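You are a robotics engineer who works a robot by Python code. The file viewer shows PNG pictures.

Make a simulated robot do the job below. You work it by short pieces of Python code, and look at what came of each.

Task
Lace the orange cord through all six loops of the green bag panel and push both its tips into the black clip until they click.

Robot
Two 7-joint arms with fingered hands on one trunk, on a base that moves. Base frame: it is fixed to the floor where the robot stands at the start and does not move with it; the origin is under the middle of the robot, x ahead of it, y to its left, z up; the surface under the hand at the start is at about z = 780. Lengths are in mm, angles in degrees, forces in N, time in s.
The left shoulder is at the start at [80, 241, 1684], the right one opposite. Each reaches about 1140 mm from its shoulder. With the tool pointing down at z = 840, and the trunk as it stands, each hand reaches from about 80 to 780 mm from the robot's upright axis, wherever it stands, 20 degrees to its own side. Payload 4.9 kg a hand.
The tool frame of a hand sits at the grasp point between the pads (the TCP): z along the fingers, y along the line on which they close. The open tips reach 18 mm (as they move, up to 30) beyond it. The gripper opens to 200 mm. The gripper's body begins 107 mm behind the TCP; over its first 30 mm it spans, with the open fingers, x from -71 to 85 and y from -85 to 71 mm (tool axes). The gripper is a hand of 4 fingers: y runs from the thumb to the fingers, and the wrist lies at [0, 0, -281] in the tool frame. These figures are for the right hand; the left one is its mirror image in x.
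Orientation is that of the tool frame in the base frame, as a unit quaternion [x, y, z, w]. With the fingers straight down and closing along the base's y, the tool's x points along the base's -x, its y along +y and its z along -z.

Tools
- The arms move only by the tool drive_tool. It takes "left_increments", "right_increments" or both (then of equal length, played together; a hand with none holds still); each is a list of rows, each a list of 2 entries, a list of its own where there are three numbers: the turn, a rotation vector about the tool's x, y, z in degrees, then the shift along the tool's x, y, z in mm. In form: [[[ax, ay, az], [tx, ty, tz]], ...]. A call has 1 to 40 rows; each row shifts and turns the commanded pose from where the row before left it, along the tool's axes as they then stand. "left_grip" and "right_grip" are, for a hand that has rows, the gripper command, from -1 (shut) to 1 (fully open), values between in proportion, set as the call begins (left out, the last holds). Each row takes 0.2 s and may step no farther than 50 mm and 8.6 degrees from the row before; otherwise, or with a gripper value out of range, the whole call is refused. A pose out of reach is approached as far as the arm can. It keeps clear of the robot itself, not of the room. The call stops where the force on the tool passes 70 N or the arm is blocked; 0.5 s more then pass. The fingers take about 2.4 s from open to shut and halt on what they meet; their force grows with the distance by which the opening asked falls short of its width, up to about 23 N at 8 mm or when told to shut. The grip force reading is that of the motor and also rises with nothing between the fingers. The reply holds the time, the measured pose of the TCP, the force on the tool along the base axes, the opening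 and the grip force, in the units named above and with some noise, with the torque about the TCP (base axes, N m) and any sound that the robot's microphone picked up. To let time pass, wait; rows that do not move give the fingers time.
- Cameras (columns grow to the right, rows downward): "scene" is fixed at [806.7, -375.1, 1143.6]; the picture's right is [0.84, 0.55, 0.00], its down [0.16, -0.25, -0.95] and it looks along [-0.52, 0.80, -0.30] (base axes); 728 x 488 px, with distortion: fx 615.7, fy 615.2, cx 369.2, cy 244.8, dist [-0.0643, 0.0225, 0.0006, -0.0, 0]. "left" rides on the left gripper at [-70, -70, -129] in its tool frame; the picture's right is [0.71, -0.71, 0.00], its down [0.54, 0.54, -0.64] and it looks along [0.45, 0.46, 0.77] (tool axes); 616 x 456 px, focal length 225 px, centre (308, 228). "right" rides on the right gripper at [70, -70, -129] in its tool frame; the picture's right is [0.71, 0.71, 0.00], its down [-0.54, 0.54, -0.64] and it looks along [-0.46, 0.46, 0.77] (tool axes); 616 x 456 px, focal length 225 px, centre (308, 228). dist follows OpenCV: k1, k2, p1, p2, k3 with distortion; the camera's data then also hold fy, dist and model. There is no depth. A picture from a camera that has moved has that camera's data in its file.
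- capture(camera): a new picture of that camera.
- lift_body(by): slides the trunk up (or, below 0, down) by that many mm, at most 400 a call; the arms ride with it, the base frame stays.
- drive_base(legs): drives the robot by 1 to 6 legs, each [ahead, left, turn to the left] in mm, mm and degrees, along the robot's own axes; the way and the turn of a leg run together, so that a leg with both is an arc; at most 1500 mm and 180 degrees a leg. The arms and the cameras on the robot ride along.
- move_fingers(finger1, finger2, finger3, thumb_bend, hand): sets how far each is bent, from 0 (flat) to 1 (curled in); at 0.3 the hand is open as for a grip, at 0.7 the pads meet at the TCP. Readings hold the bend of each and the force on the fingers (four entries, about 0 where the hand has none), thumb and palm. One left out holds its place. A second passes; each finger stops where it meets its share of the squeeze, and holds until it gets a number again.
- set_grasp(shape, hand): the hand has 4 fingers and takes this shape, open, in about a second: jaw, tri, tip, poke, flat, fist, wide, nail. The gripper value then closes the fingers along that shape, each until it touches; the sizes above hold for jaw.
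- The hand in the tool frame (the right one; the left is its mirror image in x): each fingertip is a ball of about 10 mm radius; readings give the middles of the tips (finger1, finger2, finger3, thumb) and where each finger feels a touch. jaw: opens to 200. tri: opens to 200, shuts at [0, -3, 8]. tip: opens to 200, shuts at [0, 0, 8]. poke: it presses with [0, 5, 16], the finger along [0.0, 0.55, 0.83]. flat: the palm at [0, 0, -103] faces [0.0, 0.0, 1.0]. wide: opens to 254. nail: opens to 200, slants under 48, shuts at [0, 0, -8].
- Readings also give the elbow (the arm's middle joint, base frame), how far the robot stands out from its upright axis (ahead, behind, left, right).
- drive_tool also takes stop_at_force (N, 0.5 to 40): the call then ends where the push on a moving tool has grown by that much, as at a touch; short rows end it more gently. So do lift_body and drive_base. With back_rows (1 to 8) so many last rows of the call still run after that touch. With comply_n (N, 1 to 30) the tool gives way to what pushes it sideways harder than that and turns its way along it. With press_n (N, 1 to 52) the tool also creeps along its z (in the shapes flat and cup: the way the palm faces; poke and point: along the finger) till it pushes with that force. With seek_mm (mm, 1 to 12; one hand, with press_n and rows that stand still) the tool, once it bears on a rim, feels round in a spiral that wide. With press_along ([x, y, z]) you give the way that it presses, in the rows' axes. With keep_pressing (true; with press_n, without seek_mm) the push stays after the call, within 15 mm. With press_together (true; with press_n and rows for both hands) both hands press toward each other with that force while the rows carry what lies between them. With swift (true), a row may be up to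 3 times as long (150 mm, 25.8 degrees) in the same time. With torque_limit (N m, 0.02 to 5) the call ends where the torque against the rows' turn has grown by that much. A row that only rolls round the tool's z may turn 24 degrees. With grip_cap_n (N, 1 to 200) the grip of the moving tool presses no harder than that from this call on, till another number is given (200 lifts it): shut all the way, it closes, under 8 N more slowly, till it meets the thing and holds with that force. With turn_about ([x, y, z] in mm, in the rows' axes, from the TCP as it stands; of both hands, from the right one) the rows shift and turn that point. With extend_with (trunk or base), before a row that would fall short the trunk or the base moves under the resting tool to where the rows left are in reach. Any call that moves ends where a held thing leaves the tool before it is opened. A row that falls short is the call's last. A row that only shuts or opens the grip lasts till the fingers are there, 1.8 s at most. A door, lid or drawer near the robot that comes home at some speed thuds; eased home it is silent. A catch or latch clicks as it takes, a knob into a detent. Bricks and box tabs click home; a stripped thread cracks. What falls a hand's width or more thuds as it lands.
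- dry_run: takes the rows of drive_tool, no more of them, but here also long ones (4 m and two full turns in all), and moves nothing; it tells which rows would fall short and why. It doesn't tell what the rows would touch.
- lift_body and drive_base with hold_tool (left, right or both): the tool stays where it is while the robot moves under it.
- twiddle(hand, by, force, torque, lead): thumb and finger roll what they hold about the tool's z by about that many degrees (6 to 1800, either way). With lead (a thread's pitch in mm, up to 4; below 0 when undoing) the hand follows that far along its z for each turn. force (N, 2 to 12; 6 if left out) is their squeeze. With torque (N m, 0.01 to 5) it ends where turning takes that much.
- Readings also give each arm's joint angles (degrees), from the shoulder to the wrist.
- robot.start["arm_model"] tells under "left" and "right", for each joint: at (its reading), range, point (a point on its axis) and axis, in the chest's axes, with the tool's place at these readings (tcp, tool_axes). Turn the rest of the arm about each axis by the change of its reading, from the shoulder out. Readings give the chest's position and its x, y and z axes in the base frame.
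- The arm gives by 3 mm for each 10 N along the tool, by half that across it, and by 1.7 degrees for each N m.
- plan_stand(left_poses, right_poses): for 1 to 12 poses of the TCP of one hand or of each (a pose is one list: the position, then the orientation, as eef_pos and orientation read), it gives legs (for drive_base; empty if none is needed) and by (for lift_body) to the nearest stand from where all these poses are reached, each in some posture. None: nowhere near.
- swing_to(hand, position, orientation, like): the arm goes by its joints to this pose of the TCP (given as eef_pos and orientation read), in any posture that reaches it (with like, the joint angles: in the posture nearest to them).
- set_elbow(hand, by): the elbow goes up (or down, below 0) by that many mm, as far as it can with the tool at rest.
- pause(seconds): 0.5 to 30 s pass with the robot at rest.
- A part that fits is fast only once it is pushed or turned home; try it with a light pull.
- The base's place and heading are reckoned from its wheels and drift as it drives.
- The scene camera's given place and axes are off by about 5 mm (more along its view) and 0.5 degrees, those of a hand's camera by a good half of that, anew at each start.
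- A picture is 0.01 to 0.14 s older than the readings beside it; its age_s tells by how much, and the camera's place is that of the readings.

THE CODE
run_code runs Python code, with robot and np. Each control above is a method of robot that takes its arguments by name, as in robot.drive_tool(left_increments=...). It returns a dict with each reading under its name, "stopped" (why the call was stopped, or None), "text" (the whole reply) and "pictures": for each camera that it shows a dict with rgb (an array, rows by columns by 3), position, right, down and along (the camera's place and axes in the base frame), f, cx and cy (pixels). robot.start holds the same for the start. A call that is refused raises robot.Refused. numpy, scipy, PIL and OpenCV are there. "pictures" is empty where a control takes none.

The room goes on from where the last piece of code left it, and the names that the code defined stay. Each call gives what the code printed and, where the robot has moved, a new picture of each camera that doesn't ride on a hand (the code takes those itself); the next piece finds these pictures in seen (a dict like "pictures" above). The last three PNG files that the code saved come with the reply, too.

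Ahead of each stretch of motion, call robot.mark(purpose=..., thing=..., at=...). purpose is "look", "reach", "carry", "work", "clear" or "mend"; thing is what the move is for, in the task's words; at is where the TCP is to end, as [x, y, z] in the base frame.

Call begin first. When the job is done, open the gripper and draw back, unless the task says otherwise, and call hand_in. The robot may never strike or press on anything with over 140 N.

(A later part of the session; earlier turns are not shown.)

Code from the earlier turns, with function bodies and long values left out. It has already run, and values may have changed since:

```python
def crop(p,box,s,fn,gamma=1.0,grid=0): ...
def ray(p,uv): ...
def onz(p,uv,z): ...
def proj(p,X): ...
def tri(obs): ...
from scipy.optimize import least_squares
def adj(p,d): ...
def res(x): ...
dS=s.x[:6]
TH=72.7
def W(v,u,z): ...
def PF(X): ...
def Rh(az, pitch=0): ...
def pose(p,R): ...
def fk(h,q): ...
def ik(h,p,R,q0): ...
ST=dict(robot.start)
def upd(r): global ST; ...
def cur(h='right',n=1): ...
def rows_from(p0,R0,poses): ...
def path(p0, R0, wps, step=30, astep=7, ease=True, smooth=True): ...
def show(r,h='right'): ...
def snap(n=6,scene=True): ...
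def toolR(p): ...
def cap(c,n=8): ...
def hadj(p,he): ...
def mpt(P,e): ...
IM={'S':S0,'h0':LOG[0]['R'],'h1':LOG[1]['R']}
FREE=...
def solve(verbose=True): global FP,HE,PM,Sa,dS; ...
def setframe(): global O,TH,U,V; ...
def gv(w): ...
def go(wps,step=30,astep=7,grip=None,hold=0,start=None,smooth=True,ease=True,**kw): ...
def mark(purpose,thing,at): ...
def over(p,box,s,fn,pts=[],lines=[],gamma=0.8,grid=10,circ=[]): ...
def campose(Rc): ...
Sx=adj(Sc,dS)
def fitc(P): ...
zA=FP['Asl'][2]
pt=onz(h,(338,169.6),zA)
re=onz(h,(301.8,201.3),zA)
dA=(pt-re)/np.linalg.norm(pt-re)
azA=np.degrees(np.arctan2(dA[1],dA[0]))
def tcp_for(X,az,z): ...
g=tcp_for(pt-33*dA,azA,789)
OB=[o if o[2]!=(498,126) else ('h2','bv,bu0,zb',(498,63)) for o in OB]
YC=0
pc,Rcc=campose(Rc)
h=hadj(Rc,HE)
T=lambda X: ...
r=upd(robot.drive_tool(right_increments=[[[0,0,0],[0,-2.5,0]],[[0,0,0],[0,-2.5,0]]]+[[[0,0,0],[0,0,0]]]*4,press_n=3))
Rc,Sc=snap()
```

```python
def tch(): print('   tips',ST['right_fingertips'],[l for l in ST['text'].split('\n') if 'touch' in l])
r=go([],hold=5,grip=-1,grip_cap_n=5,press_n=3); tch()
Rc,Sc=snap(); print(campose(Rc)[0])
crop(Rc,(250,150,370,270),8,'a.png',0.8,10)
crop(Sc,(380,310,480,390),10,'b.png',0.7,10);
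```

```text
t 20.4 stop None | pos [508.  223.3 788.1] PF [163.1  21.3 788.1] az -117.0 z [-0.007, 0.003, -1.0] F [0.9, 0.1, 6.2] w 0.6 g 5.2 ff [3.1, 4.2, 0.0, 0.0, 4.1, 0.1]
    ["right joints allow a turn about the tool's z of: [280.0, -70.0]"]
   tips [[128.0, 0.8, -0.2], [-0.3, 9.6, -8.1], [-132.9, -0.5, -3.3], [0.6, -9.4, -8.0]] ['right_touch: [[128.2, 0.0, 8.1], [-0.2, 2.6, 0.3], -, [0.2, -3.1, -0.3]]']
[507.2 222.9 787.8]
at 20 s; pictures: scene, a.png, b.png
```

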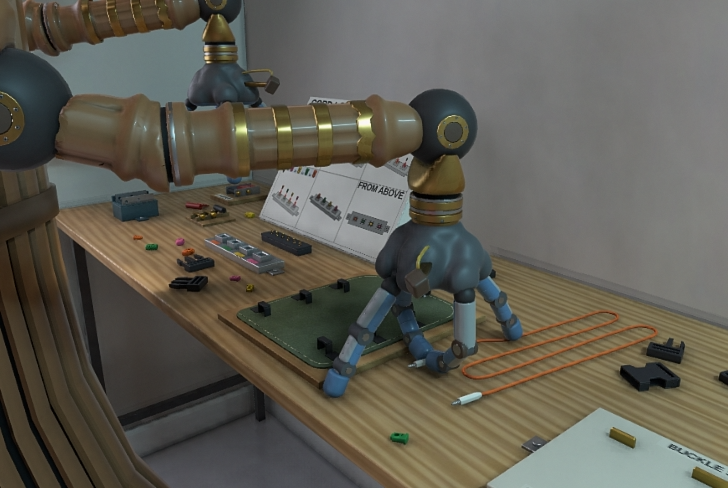

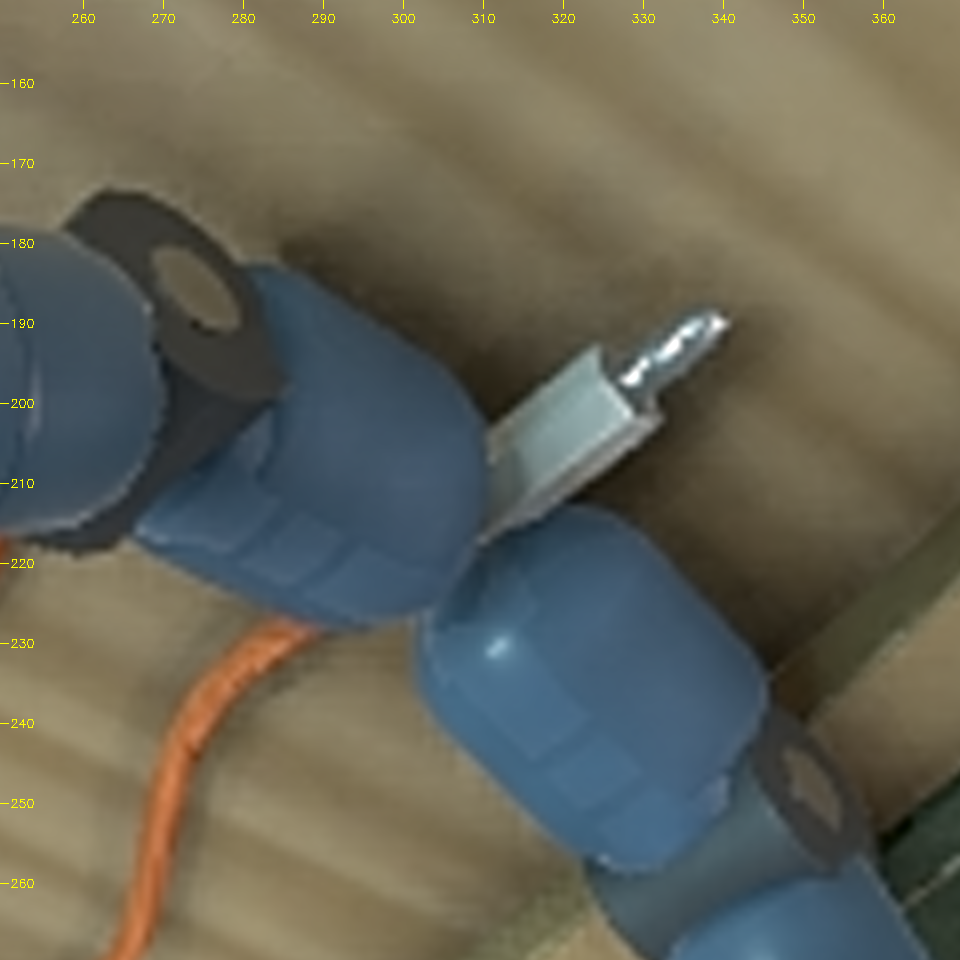

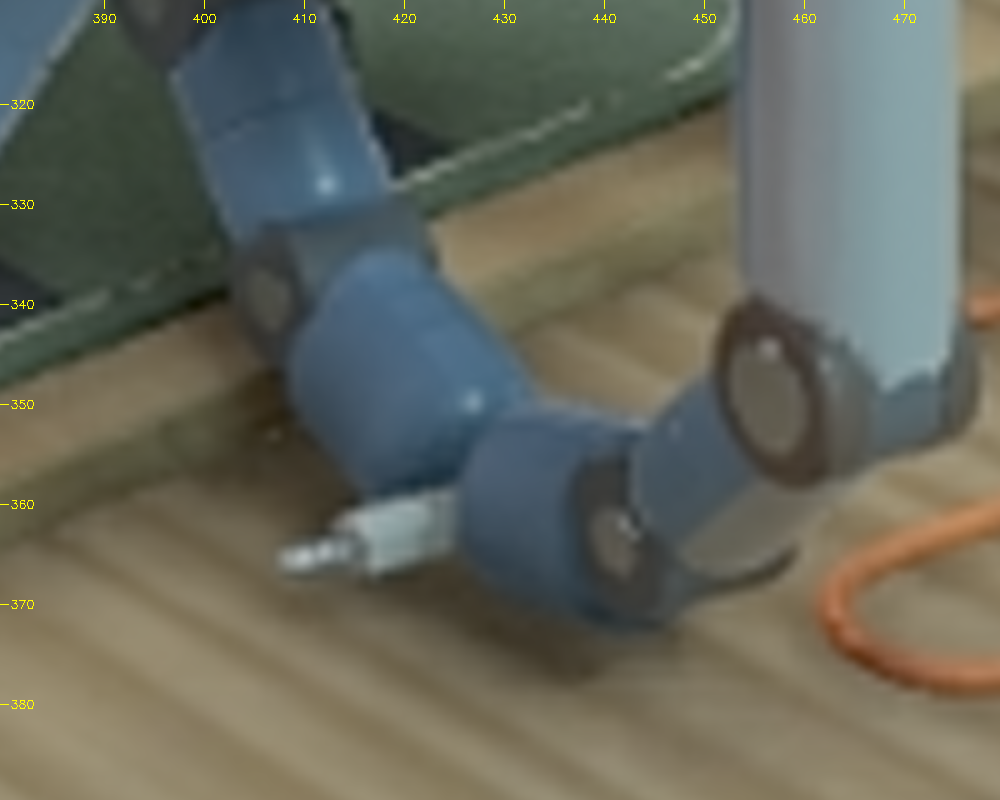

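```python
print([l for l in ST['text'].split('\n') if l.startswith('right')])
r=upd(robot.pause(seconds=0.5)); show(r); tch(); print(r['right_bend'])
Rc,Sc=snap()
crop(Rc,(0,0,616,456),2,'a.png',0.8,50)
crop(Sc,(295,240,545,410),6,'b.png',0.7,10);
```

```text
['right_eef_pos: [508.0, 223.3, 788.1]', 'right_orientation: [-0.523, 0.853, 0.003, -0.002]', 'right_force: [0.9, 0.1, 6.2]', 'right_mean force: [0.28, 0.25, 6.46]', 'right_wrist_torque: [0.03, 0.0, -0.02]', 'right_width: 0.6', 'right_grip_force: 5.2', 'right_shape: nail', 'right_bend: [0.17, 0.74, 0.15, 0.65]', 'right_finger forces: [3.1, 4.2, 0.0, 0.0, 4.1, 0.1]', 'right_fingertips: [[128.0, 0.8, -0.2], [-0.3, 9.6, -8.1], [-132.9, -0.5, -3.3], [0.6, -9.4, -8.0]]', 'right_touch: [[128.2, 0.0, 8.1], [-0.2, 2.6, 0.3], -, [0.2, -3.1, -0.3]]', 'right_joint angles: [-35.2, 8.8, 12.3, 83.0, -1.6, -91.6, -104.3]', 'right_elbow: [238.8, -92.7, 1099.5]', "right joints allow a turn about the tool's z of: [280.0, -70.0]"]
t 20.9 stop None | pos [508.  223.4 788.4] PF [163.1  21.4 788.4] az -117.0 z [-0.007, 0.003, -1.0] F [0.4, -0.1, 7.1] w 0.6 g 4.9 ff [3.4, 4.3, 0.0, 0.1, 4.1, 0.0]
   tips [[128.0, 0.8, -0.2], [-0.3, 9.6, -8.1], [-132.5, -0.9, -2.5], [0.6, -9.4, -8.0]] ['right_touch: [[128.3, -0.1, 8.1], [-0.3, 3.1, 0.0], -, [0.2, -2.9, 0.0]]']
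[0.18, 0.74, 0.15, 0.65]
at 21 s; pictures: scene, a.png, b.png
```

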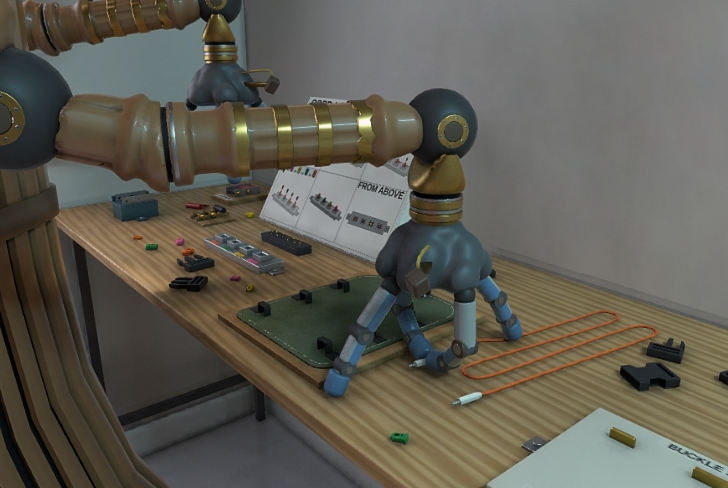

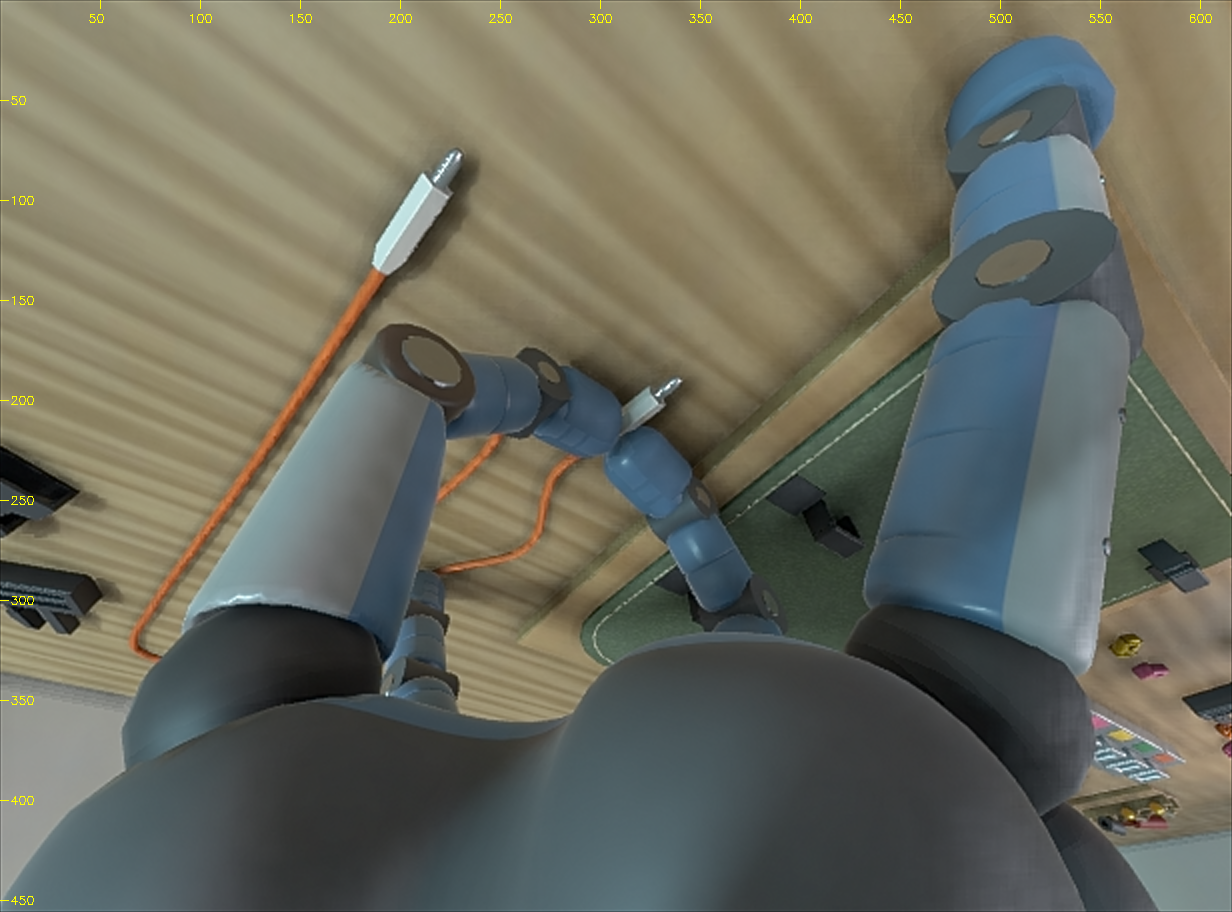

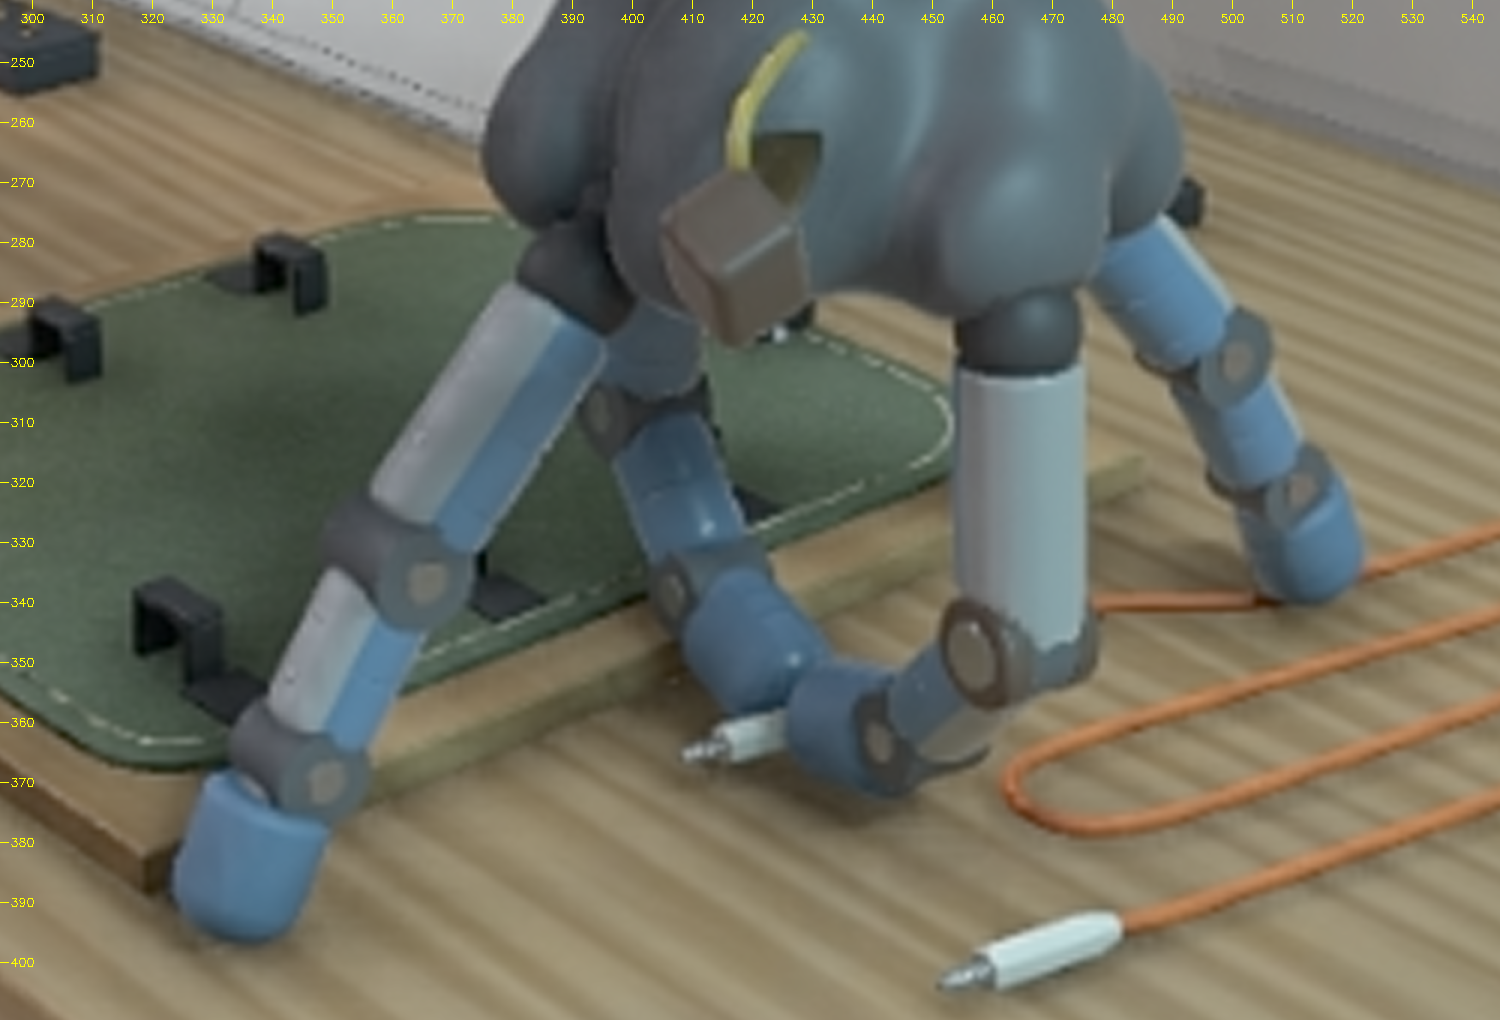

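```python
p,R=cur()
mark('carry','first tip of the orange cord',p+[0,0,32])
r=go([(p+[0,0,32],Rh(-117))],step=8); tch(); print(r['right_bend'])
Rc,Sc=snap(); print(campose(Rc)[0])
crop(Rc,(250,150,370,270),8,'a.png',0.8,10)
crop(Sc,(295,240,545,410),6,'b.png',0.7,10);
```

```text
t 22.4 stop None | pos [506.8 223.4 817.3] PF [161.9  21.  817.3] az -116.8 z [0.001, -0.006, -1.0] F [-0.5, 0.1, 0.7] w 0.6 g 5.3 ff [0.0, 4.3, 0.0, 0.0, 4.1, 0.0]
    ["right joints allow a turn about the tool's z of: [280.0, -70.0]"]
   rows 5 err [-1.2  0.  -3.1] [-0.35, -0.08, 0.18]
   tips [[121.2, -0.1, 4.3], [-0.3, 9.6, -8.1], [-120.0, -0.3, 2.9], [0.6, -9.4, -8.0]] ['right_touch: [-, [1.0, 2.5, 0.5], -, [0.4, -2.6, -1.8]]']
[0.22, 0.74, 0.23, 0.65]
[506.7 223.1 816.7]
at 22 s; pictures: scene, a.png, b.png
```

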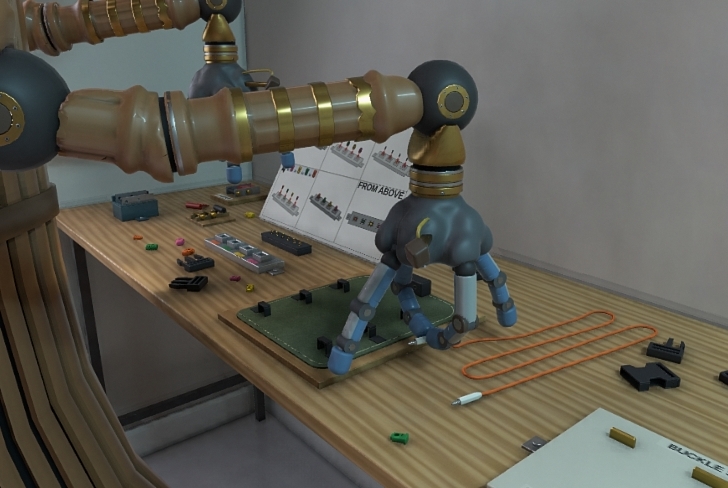

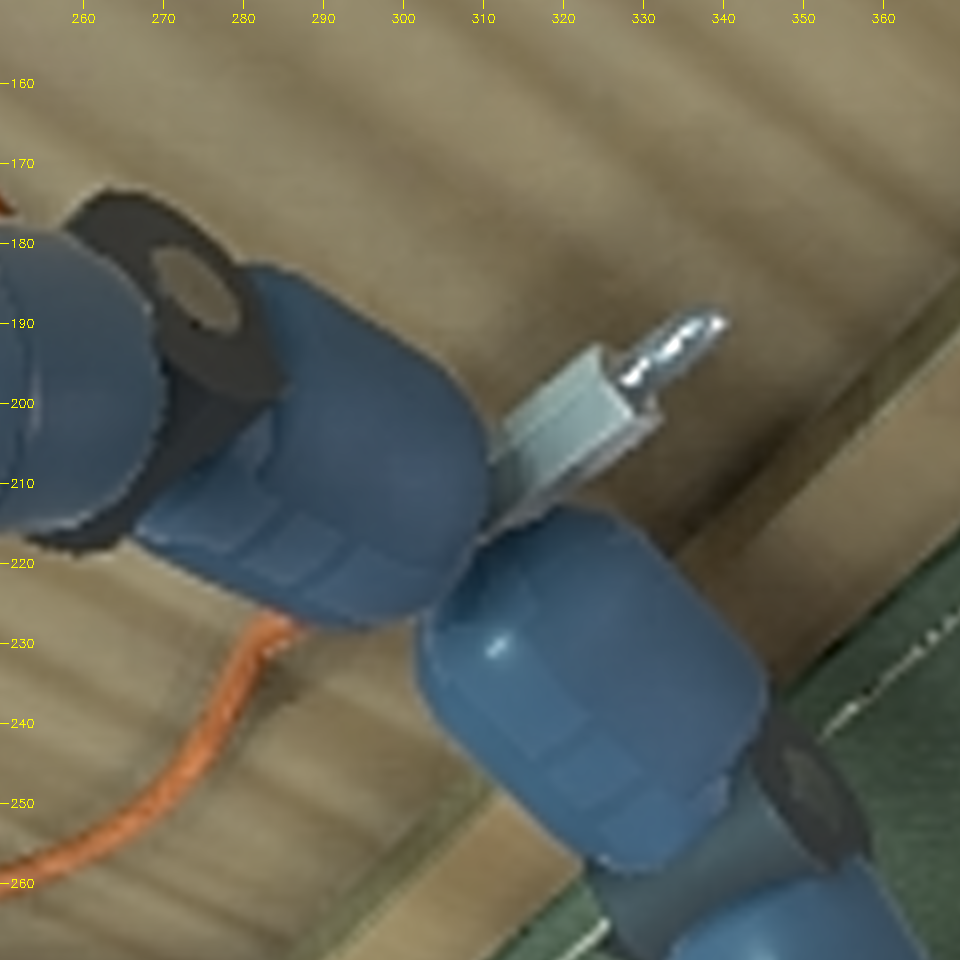

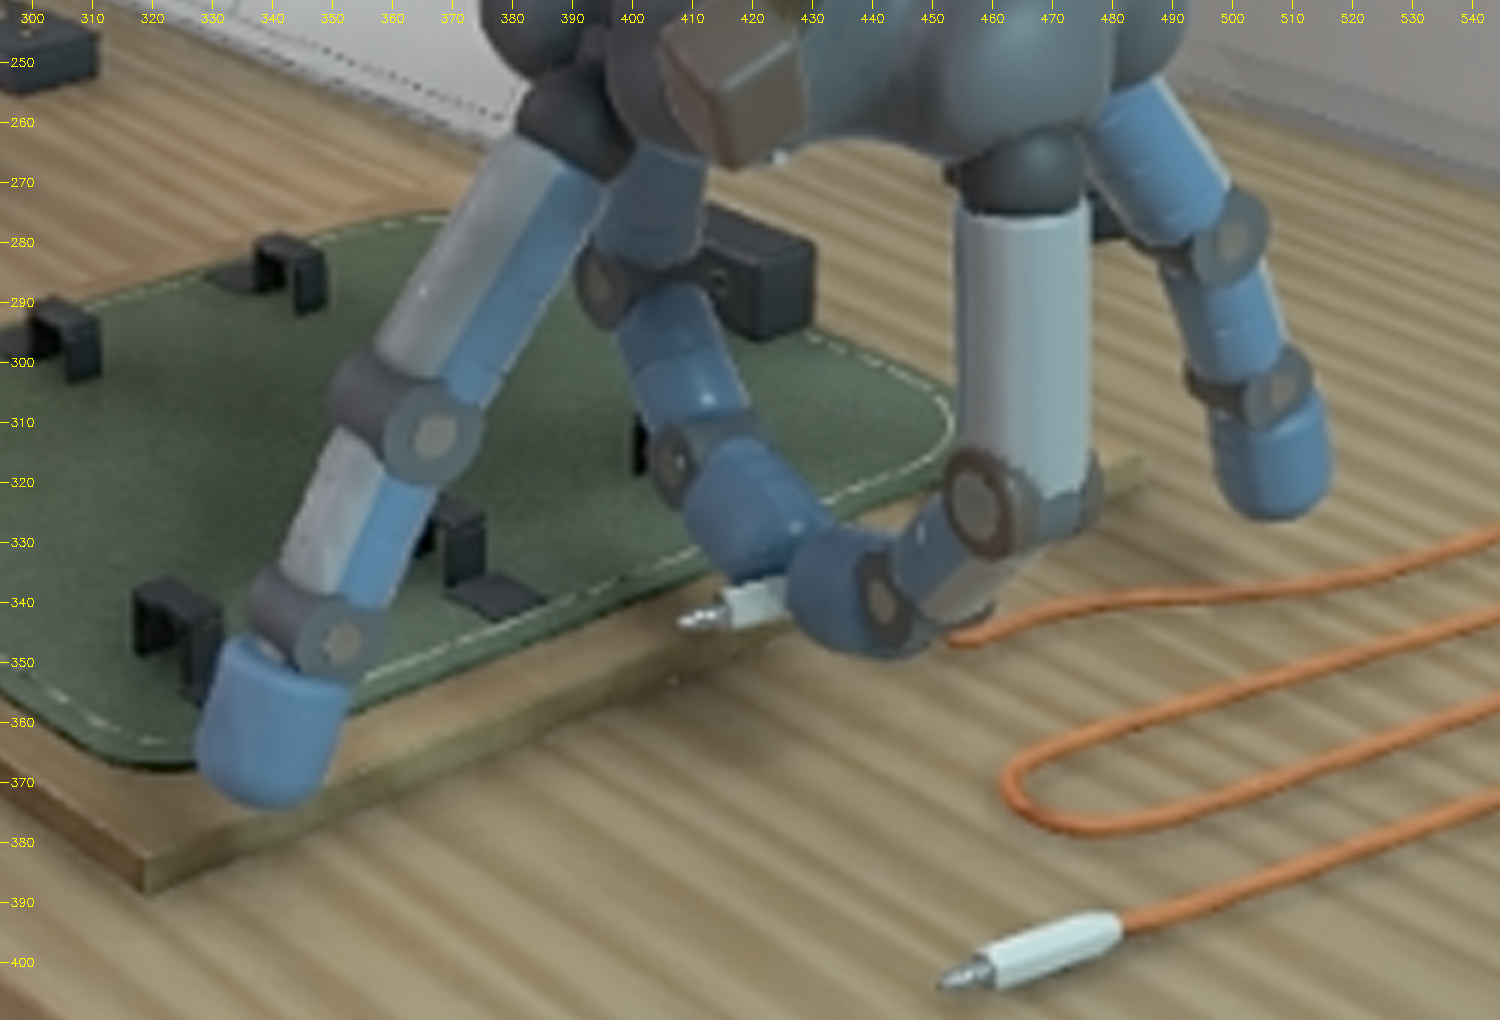

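```python
r=upd(robot.move_fingers(finger1=0,finger3=0,hand='right')); show(r); tch(); print(r['right_bend'],r['right_shape'])
Rc,Sc=snap(); pc,Rcc=campose(Rc); print(pc)
crop(Rc,(250,150,370,270),8,'a.png',0.8,10)
crop(Sc,(385,305,465,365),12,'b.png',0.7,10);
```

```text
t 23.6 stop None | pos [506.4 223.3 817.9] PF [161.6  20.8 817.9] az -116.8 z [0.004, -0.002, -1.0] F [-0.1, -0.2, 0.3] w 109.2 g 4.1 ff [0.0, 4.2, 0.0, 0.0, 4.1, 0.0]
   tips [[122.8, 0.1, 1.6], [-0.3, 9.6, -8.1], [-129.0, -0.3, -1.4], [0.6, -9.4, -8.0]] ['right_touch: [-, [0.6, 2.7, -0.4], -, [-0.5, -3.0, -0.2]]']
[0.21, 0.74, 0.17, 0.65] fingers
[506.6 223.5 817.7]
at 24 s; pictures: scene, a.png, b.png
```

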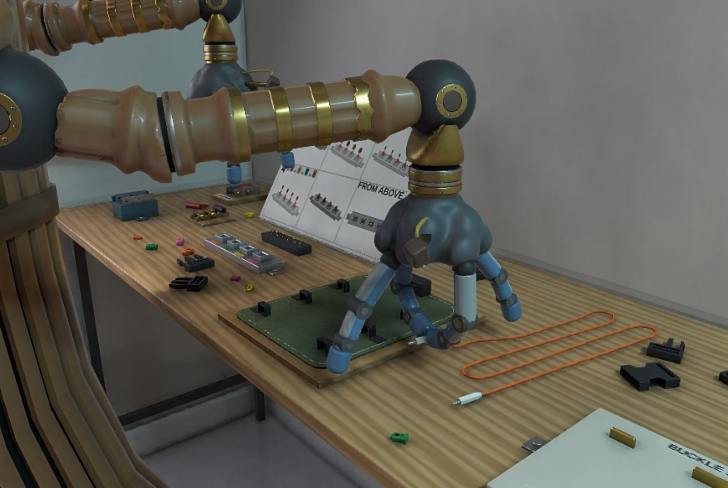

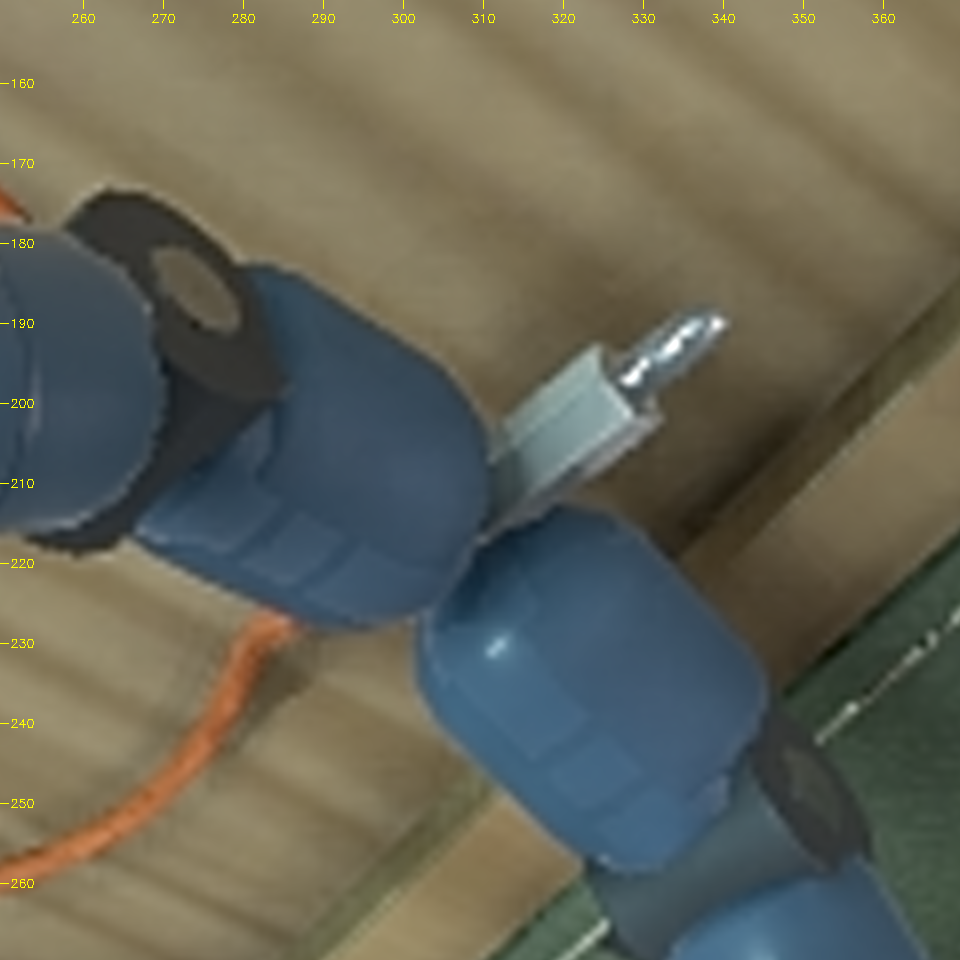

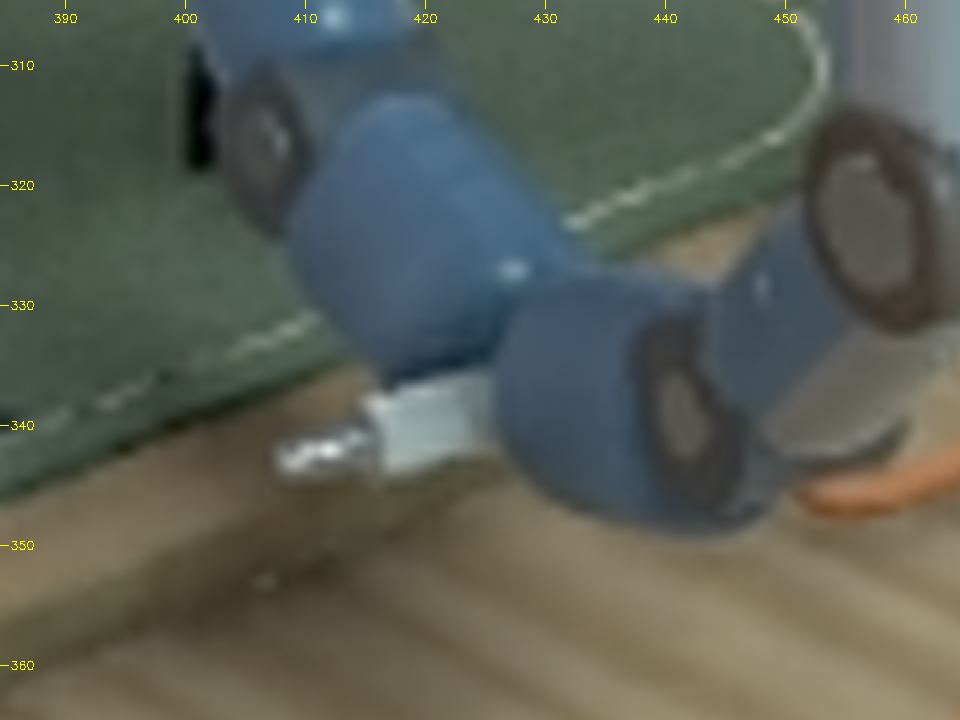

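```python
def inhand(Rc,Sc,uvh,uvs):
    pc,Rcc=campose(Rc); X,e=tri([(hadj(Rc,HE),uvh),(adj(Sc,dS),uvs)]); return Rcc.inv().apply(X-pc),e
print(inhand(Rc,Sc,(340,189.2),(407.7,343)),inhand(Rc,Sc,(328,197.5),(415.3,340.8)))
def azp(a): return TH+a   # heading relative to the panel's long axis, + = toward the left
p,R=pc,Rcc
wps=[(W(156,-30,836),Rh(-135)),(W(138,-90,838),Rh(-180)),(W(105,-128,838),Rh(-235)),(W(76,-130,836),Rh(TH+4)),(W(72,-124,830),Rh(TH))]
print(robot.dry_run(right_increments=rows_from(p,R,path(p,R,wps,20,8)))['text'])
mark('carry','first tip of the orange cord, to the first right loop',wps[-1][0])
r=go(wps,step=20,astep=8,start=(p,R)); tch(); print(r['right_bend'],r['right_joint angles'])
Rc,Sc=snap(); pc,Rcc=campose(Rc); print(pc,PF(pc))
crop(Rc,(0,0,616,456),2,'a.png',0.8,50)
crop(Sc,(220,250,470,420),6,'b.png',0.7,10);
```

```text
(array([33. , -1.8,  1. ]), [array([-0.1,  0. ]), array([-0., -0.])]) (array([23.4, -3.2, -0. ]), [array([-0.3,  0. ]), array([-0.2, -0. ])])
every row is in reach
right fingertips at the last pose, as now bent (base frame): [[415.0, 228.0, 828.0], [388.0, 108.0, 838.0], [340.0, -13.0, 831.0], [369.0, 114.0, 838.0]]
t 29.4 stop None | pos [377.8 111.2 829.7] PF [  72.  -124.4  829.7] az 73.0 z [-0.004, -0.001, -1.0] F [0.8, -0.4, 0.1] w 109.3 g 4.5 ff [0.1, 4.3, 0.1, 0.0, 4.1, 0.0]
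    ["right joints allow a turn about the tool's z of: [110.0, -270.0]"]
   rows 23 err [-0.1 -0.3 -0.3] [-0.04, 0.25, 0.24]
   tips [[122.8, 0.1, 1.6], [-0.3, 9.6, -8.1], [-129.0, -0.3, -1.4], [0.6, -9.4, -8.0]] ['right_touch: [-, [-0.2, 3.2, -0.5], -, [-0.2, -3.1, -0.7]]']
[0.21, 0.74, 0.17, 0.65] [-24.9, -12.8, -3.7, 111.5, -0.6, -98.8, 71.2]
[379.  109.2 829.8] [  73.7 -126.   829.8]
at 29 s; pictures: scene, a.png, b.png
```

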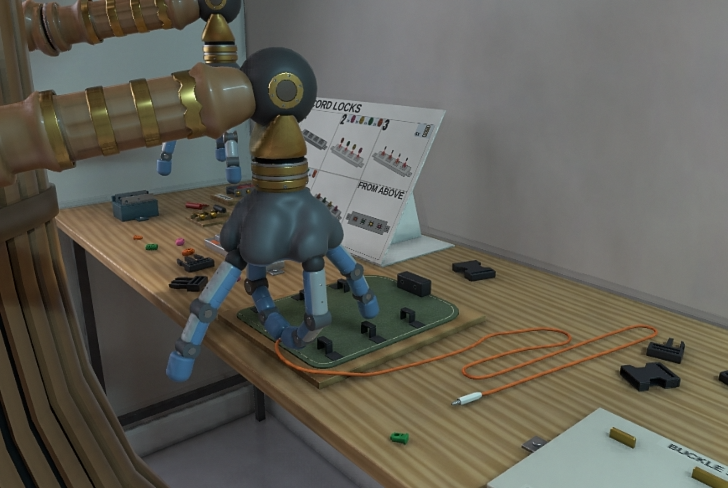

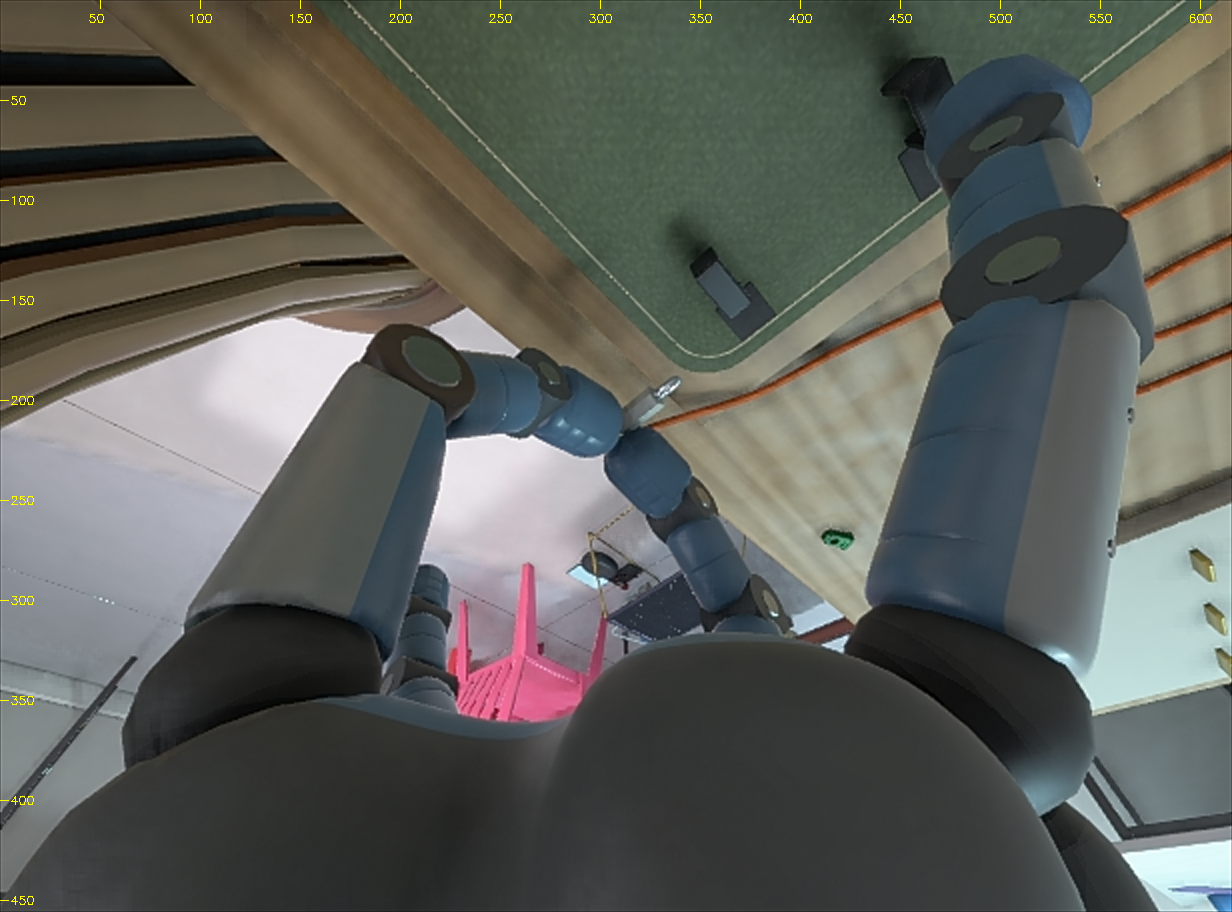

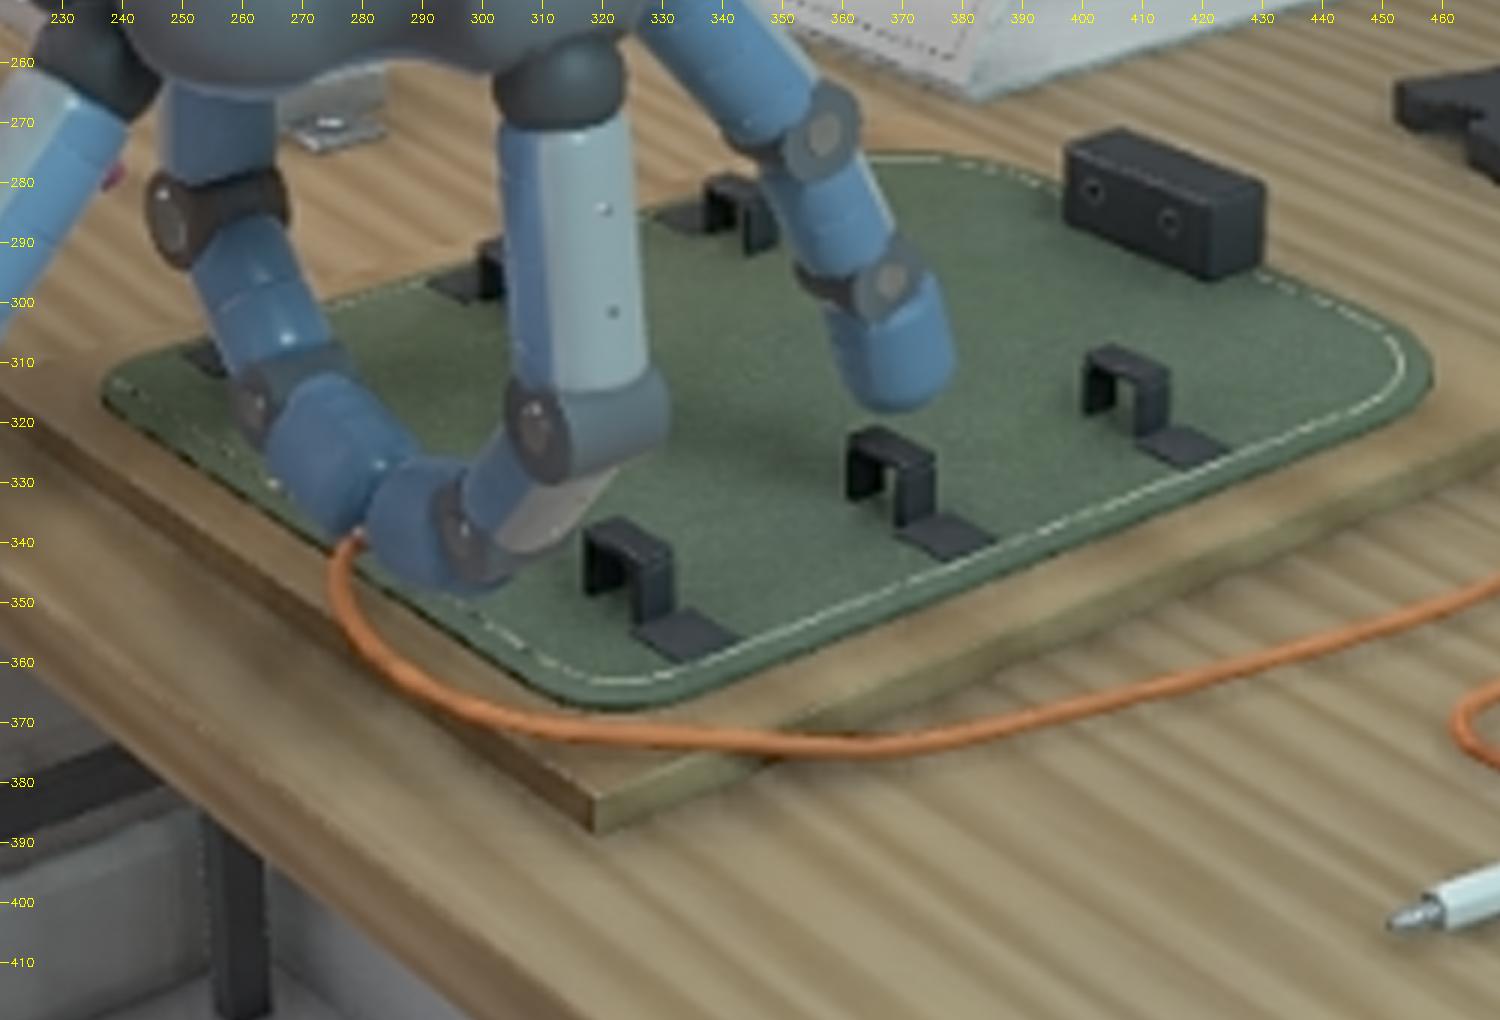

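```python
r=upd(robot.move_fingers(finger1=0,hand='right')); show(r); tch(); print(r['right_bend'],r['right_shape'])
```

```text
t 30.3 stop None | pos [377.8 111.2 829.7] PF [  72.  -124.4  829.7] az 73.0 z [-0.004, -0.001, -1.0] F [-0.1, 0.0, -0.7] w 115.0 g 4.2 ff [0.1, 4.3, 0.0, 0.0, 4.0, 0.0]
   tips [[130.7, -0.2, -2.3], [-0.3, 9.6, -8.1], [-132.2, -0.5, -4.2], [0.6, -9.4, -8.0]] ['right_touch: [-, [0.7, 2.6, 0.4], -, [-0.1, -3.6, -1.2]]']
[0.17, 0.74, 0.15, 0.65] fingers
at 30 s; pictures: scene
```

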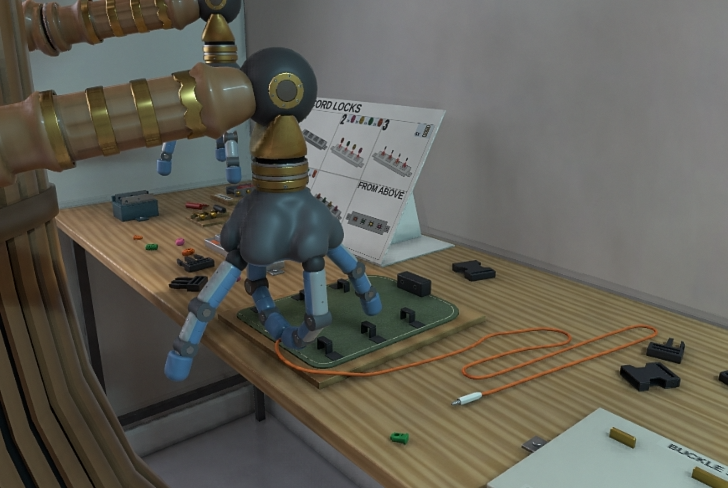

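```python
r=upd(robot.move_fingers(finger1=0,finger3=0,hand='right')); show(r); tch(); print(r['right_bend'],r['right_shape']); print(r['text'][-900:])
```

```text
t 31.2 stop None | pos [377.8 111.2 829.7] PF [  72.  -124.4  829.7] az 73.0 z [-0.004, -0.001, -1.0] F [0.3, 0.3, -0.2] w 120.1 g 4.4 ff [0.0, 4.3, 0.1, 0.0, 4.1, 0.0]
   tips [[135.2, -0.1, -5.3], [-0.3, 9.6, -8.1], [-134.5, -0.1, -5.8], [0.6, -9.4, -8.0]] ['right_touch: [-, [0.3, 3.3, -0.2], -, [0.1, -3.0, -0.9]]']
[0.13, 0.74, 0.13, 0.65] fingers
.9]
left_elbow: [-309.2, 131.2, 1205.2]
right_eef_pos: [377.8, 111.2, 829.7]
right_orientation: [0.804, 0.595, -0.002, -0.001]
right_force: [0.3, 0.3, -0.2]
right_mean force: [0.2, -0.09, 0.06]
right_wrist_torque: [0.03, -0.03, -0.01]
right_width: 120.1
right_grip_force: 4.4
right_shape: fingers
right_bend: [0.13, 0.74, 0.13, 0.65]
right_finger forces: [0.0, 4.3, 0.1, 0.0, 4.1, 0.0]
right_fingertips: [[135.2, -0.1, -5.3], [-0.3, 9.6, -8.1], [-134.5, -0.1, -5.8], [0.6, -9.4, -8.0]]
right_touch: [-, [0.3, 3.3, -0.2], -, [0.1, -3.0, -0.9]]
right_joint angles: [-24.9, -12.8, -3.7, 111.5, -0.6, -98.8, 71.1]
right_elbow: [138.1, -226.2, 1092.7]
trunk travel left (down, up): [-553.0, 287.0]
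robot x, y, heading: [-0.7, -2.2, 26.0]
stands out: [497.0, 311.0, 503.0, 344.0]
chest position: [-0.7, 1.4, 1533.8]
chest axes: [[0.9002, 0.4356, -0.0004], [-0.4356, 0.9002, -0.0007], [0.0001, 0.0008, 1.0]]
at 31 s; pictures: scene
```

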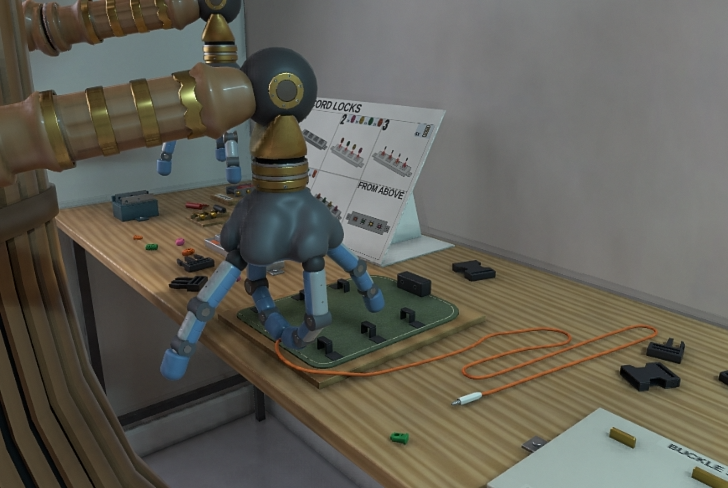

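```python
def boxlines(v0,v1,u0,u1,z0,z1):
    c=[[W(v,u,z) for v,u in ((v0,u0),(v1,u0),(v1,u1),(v0,u1))] for z in (z0,z1)]
    return [(c[k][i],c[k][(i+1)%4]) for k in (0,1) for i in range(4)]+[(c[0][i],c[1][i]) for i in range(4)]
def model_lines():
    P=PM; L=[]
    for sv in (-1,1):
        for k in (-1,0,1): L+=boxlines(sv*P['lv']-P['a'],sv*P['lv']+P['a'],k*P['lu']-P['b'],k*P['lu']+P['b'],P['zp'],P['zt'])
    L+=boxlines(-P['cv'],P['cv'],P['cu0'],P['cu1'],P['zp'],P['cz'])
    return L
def vis(p,L): return [(a,b) for a,b in L if min((a-p['position'])@p['along'],(b-p['position'])@p['along'])>20]
Rc,Sc=snap(); pc,Rcc=campose(Rc); print(PF(pc),PF(cur()[0])); h=hadj(Rc,HE)
over(h,(300,100,420,220),9,'a.png',lines=vis(h,model_lines()),gamma=0.6)
crop(h,(300,100,420,220),9,'b.png',0.55,10);
```

```text
[  73.7 -126.   829.8] [  72.  -124.4  829.7]
at 31 s; pictures: a.png, b.png
```

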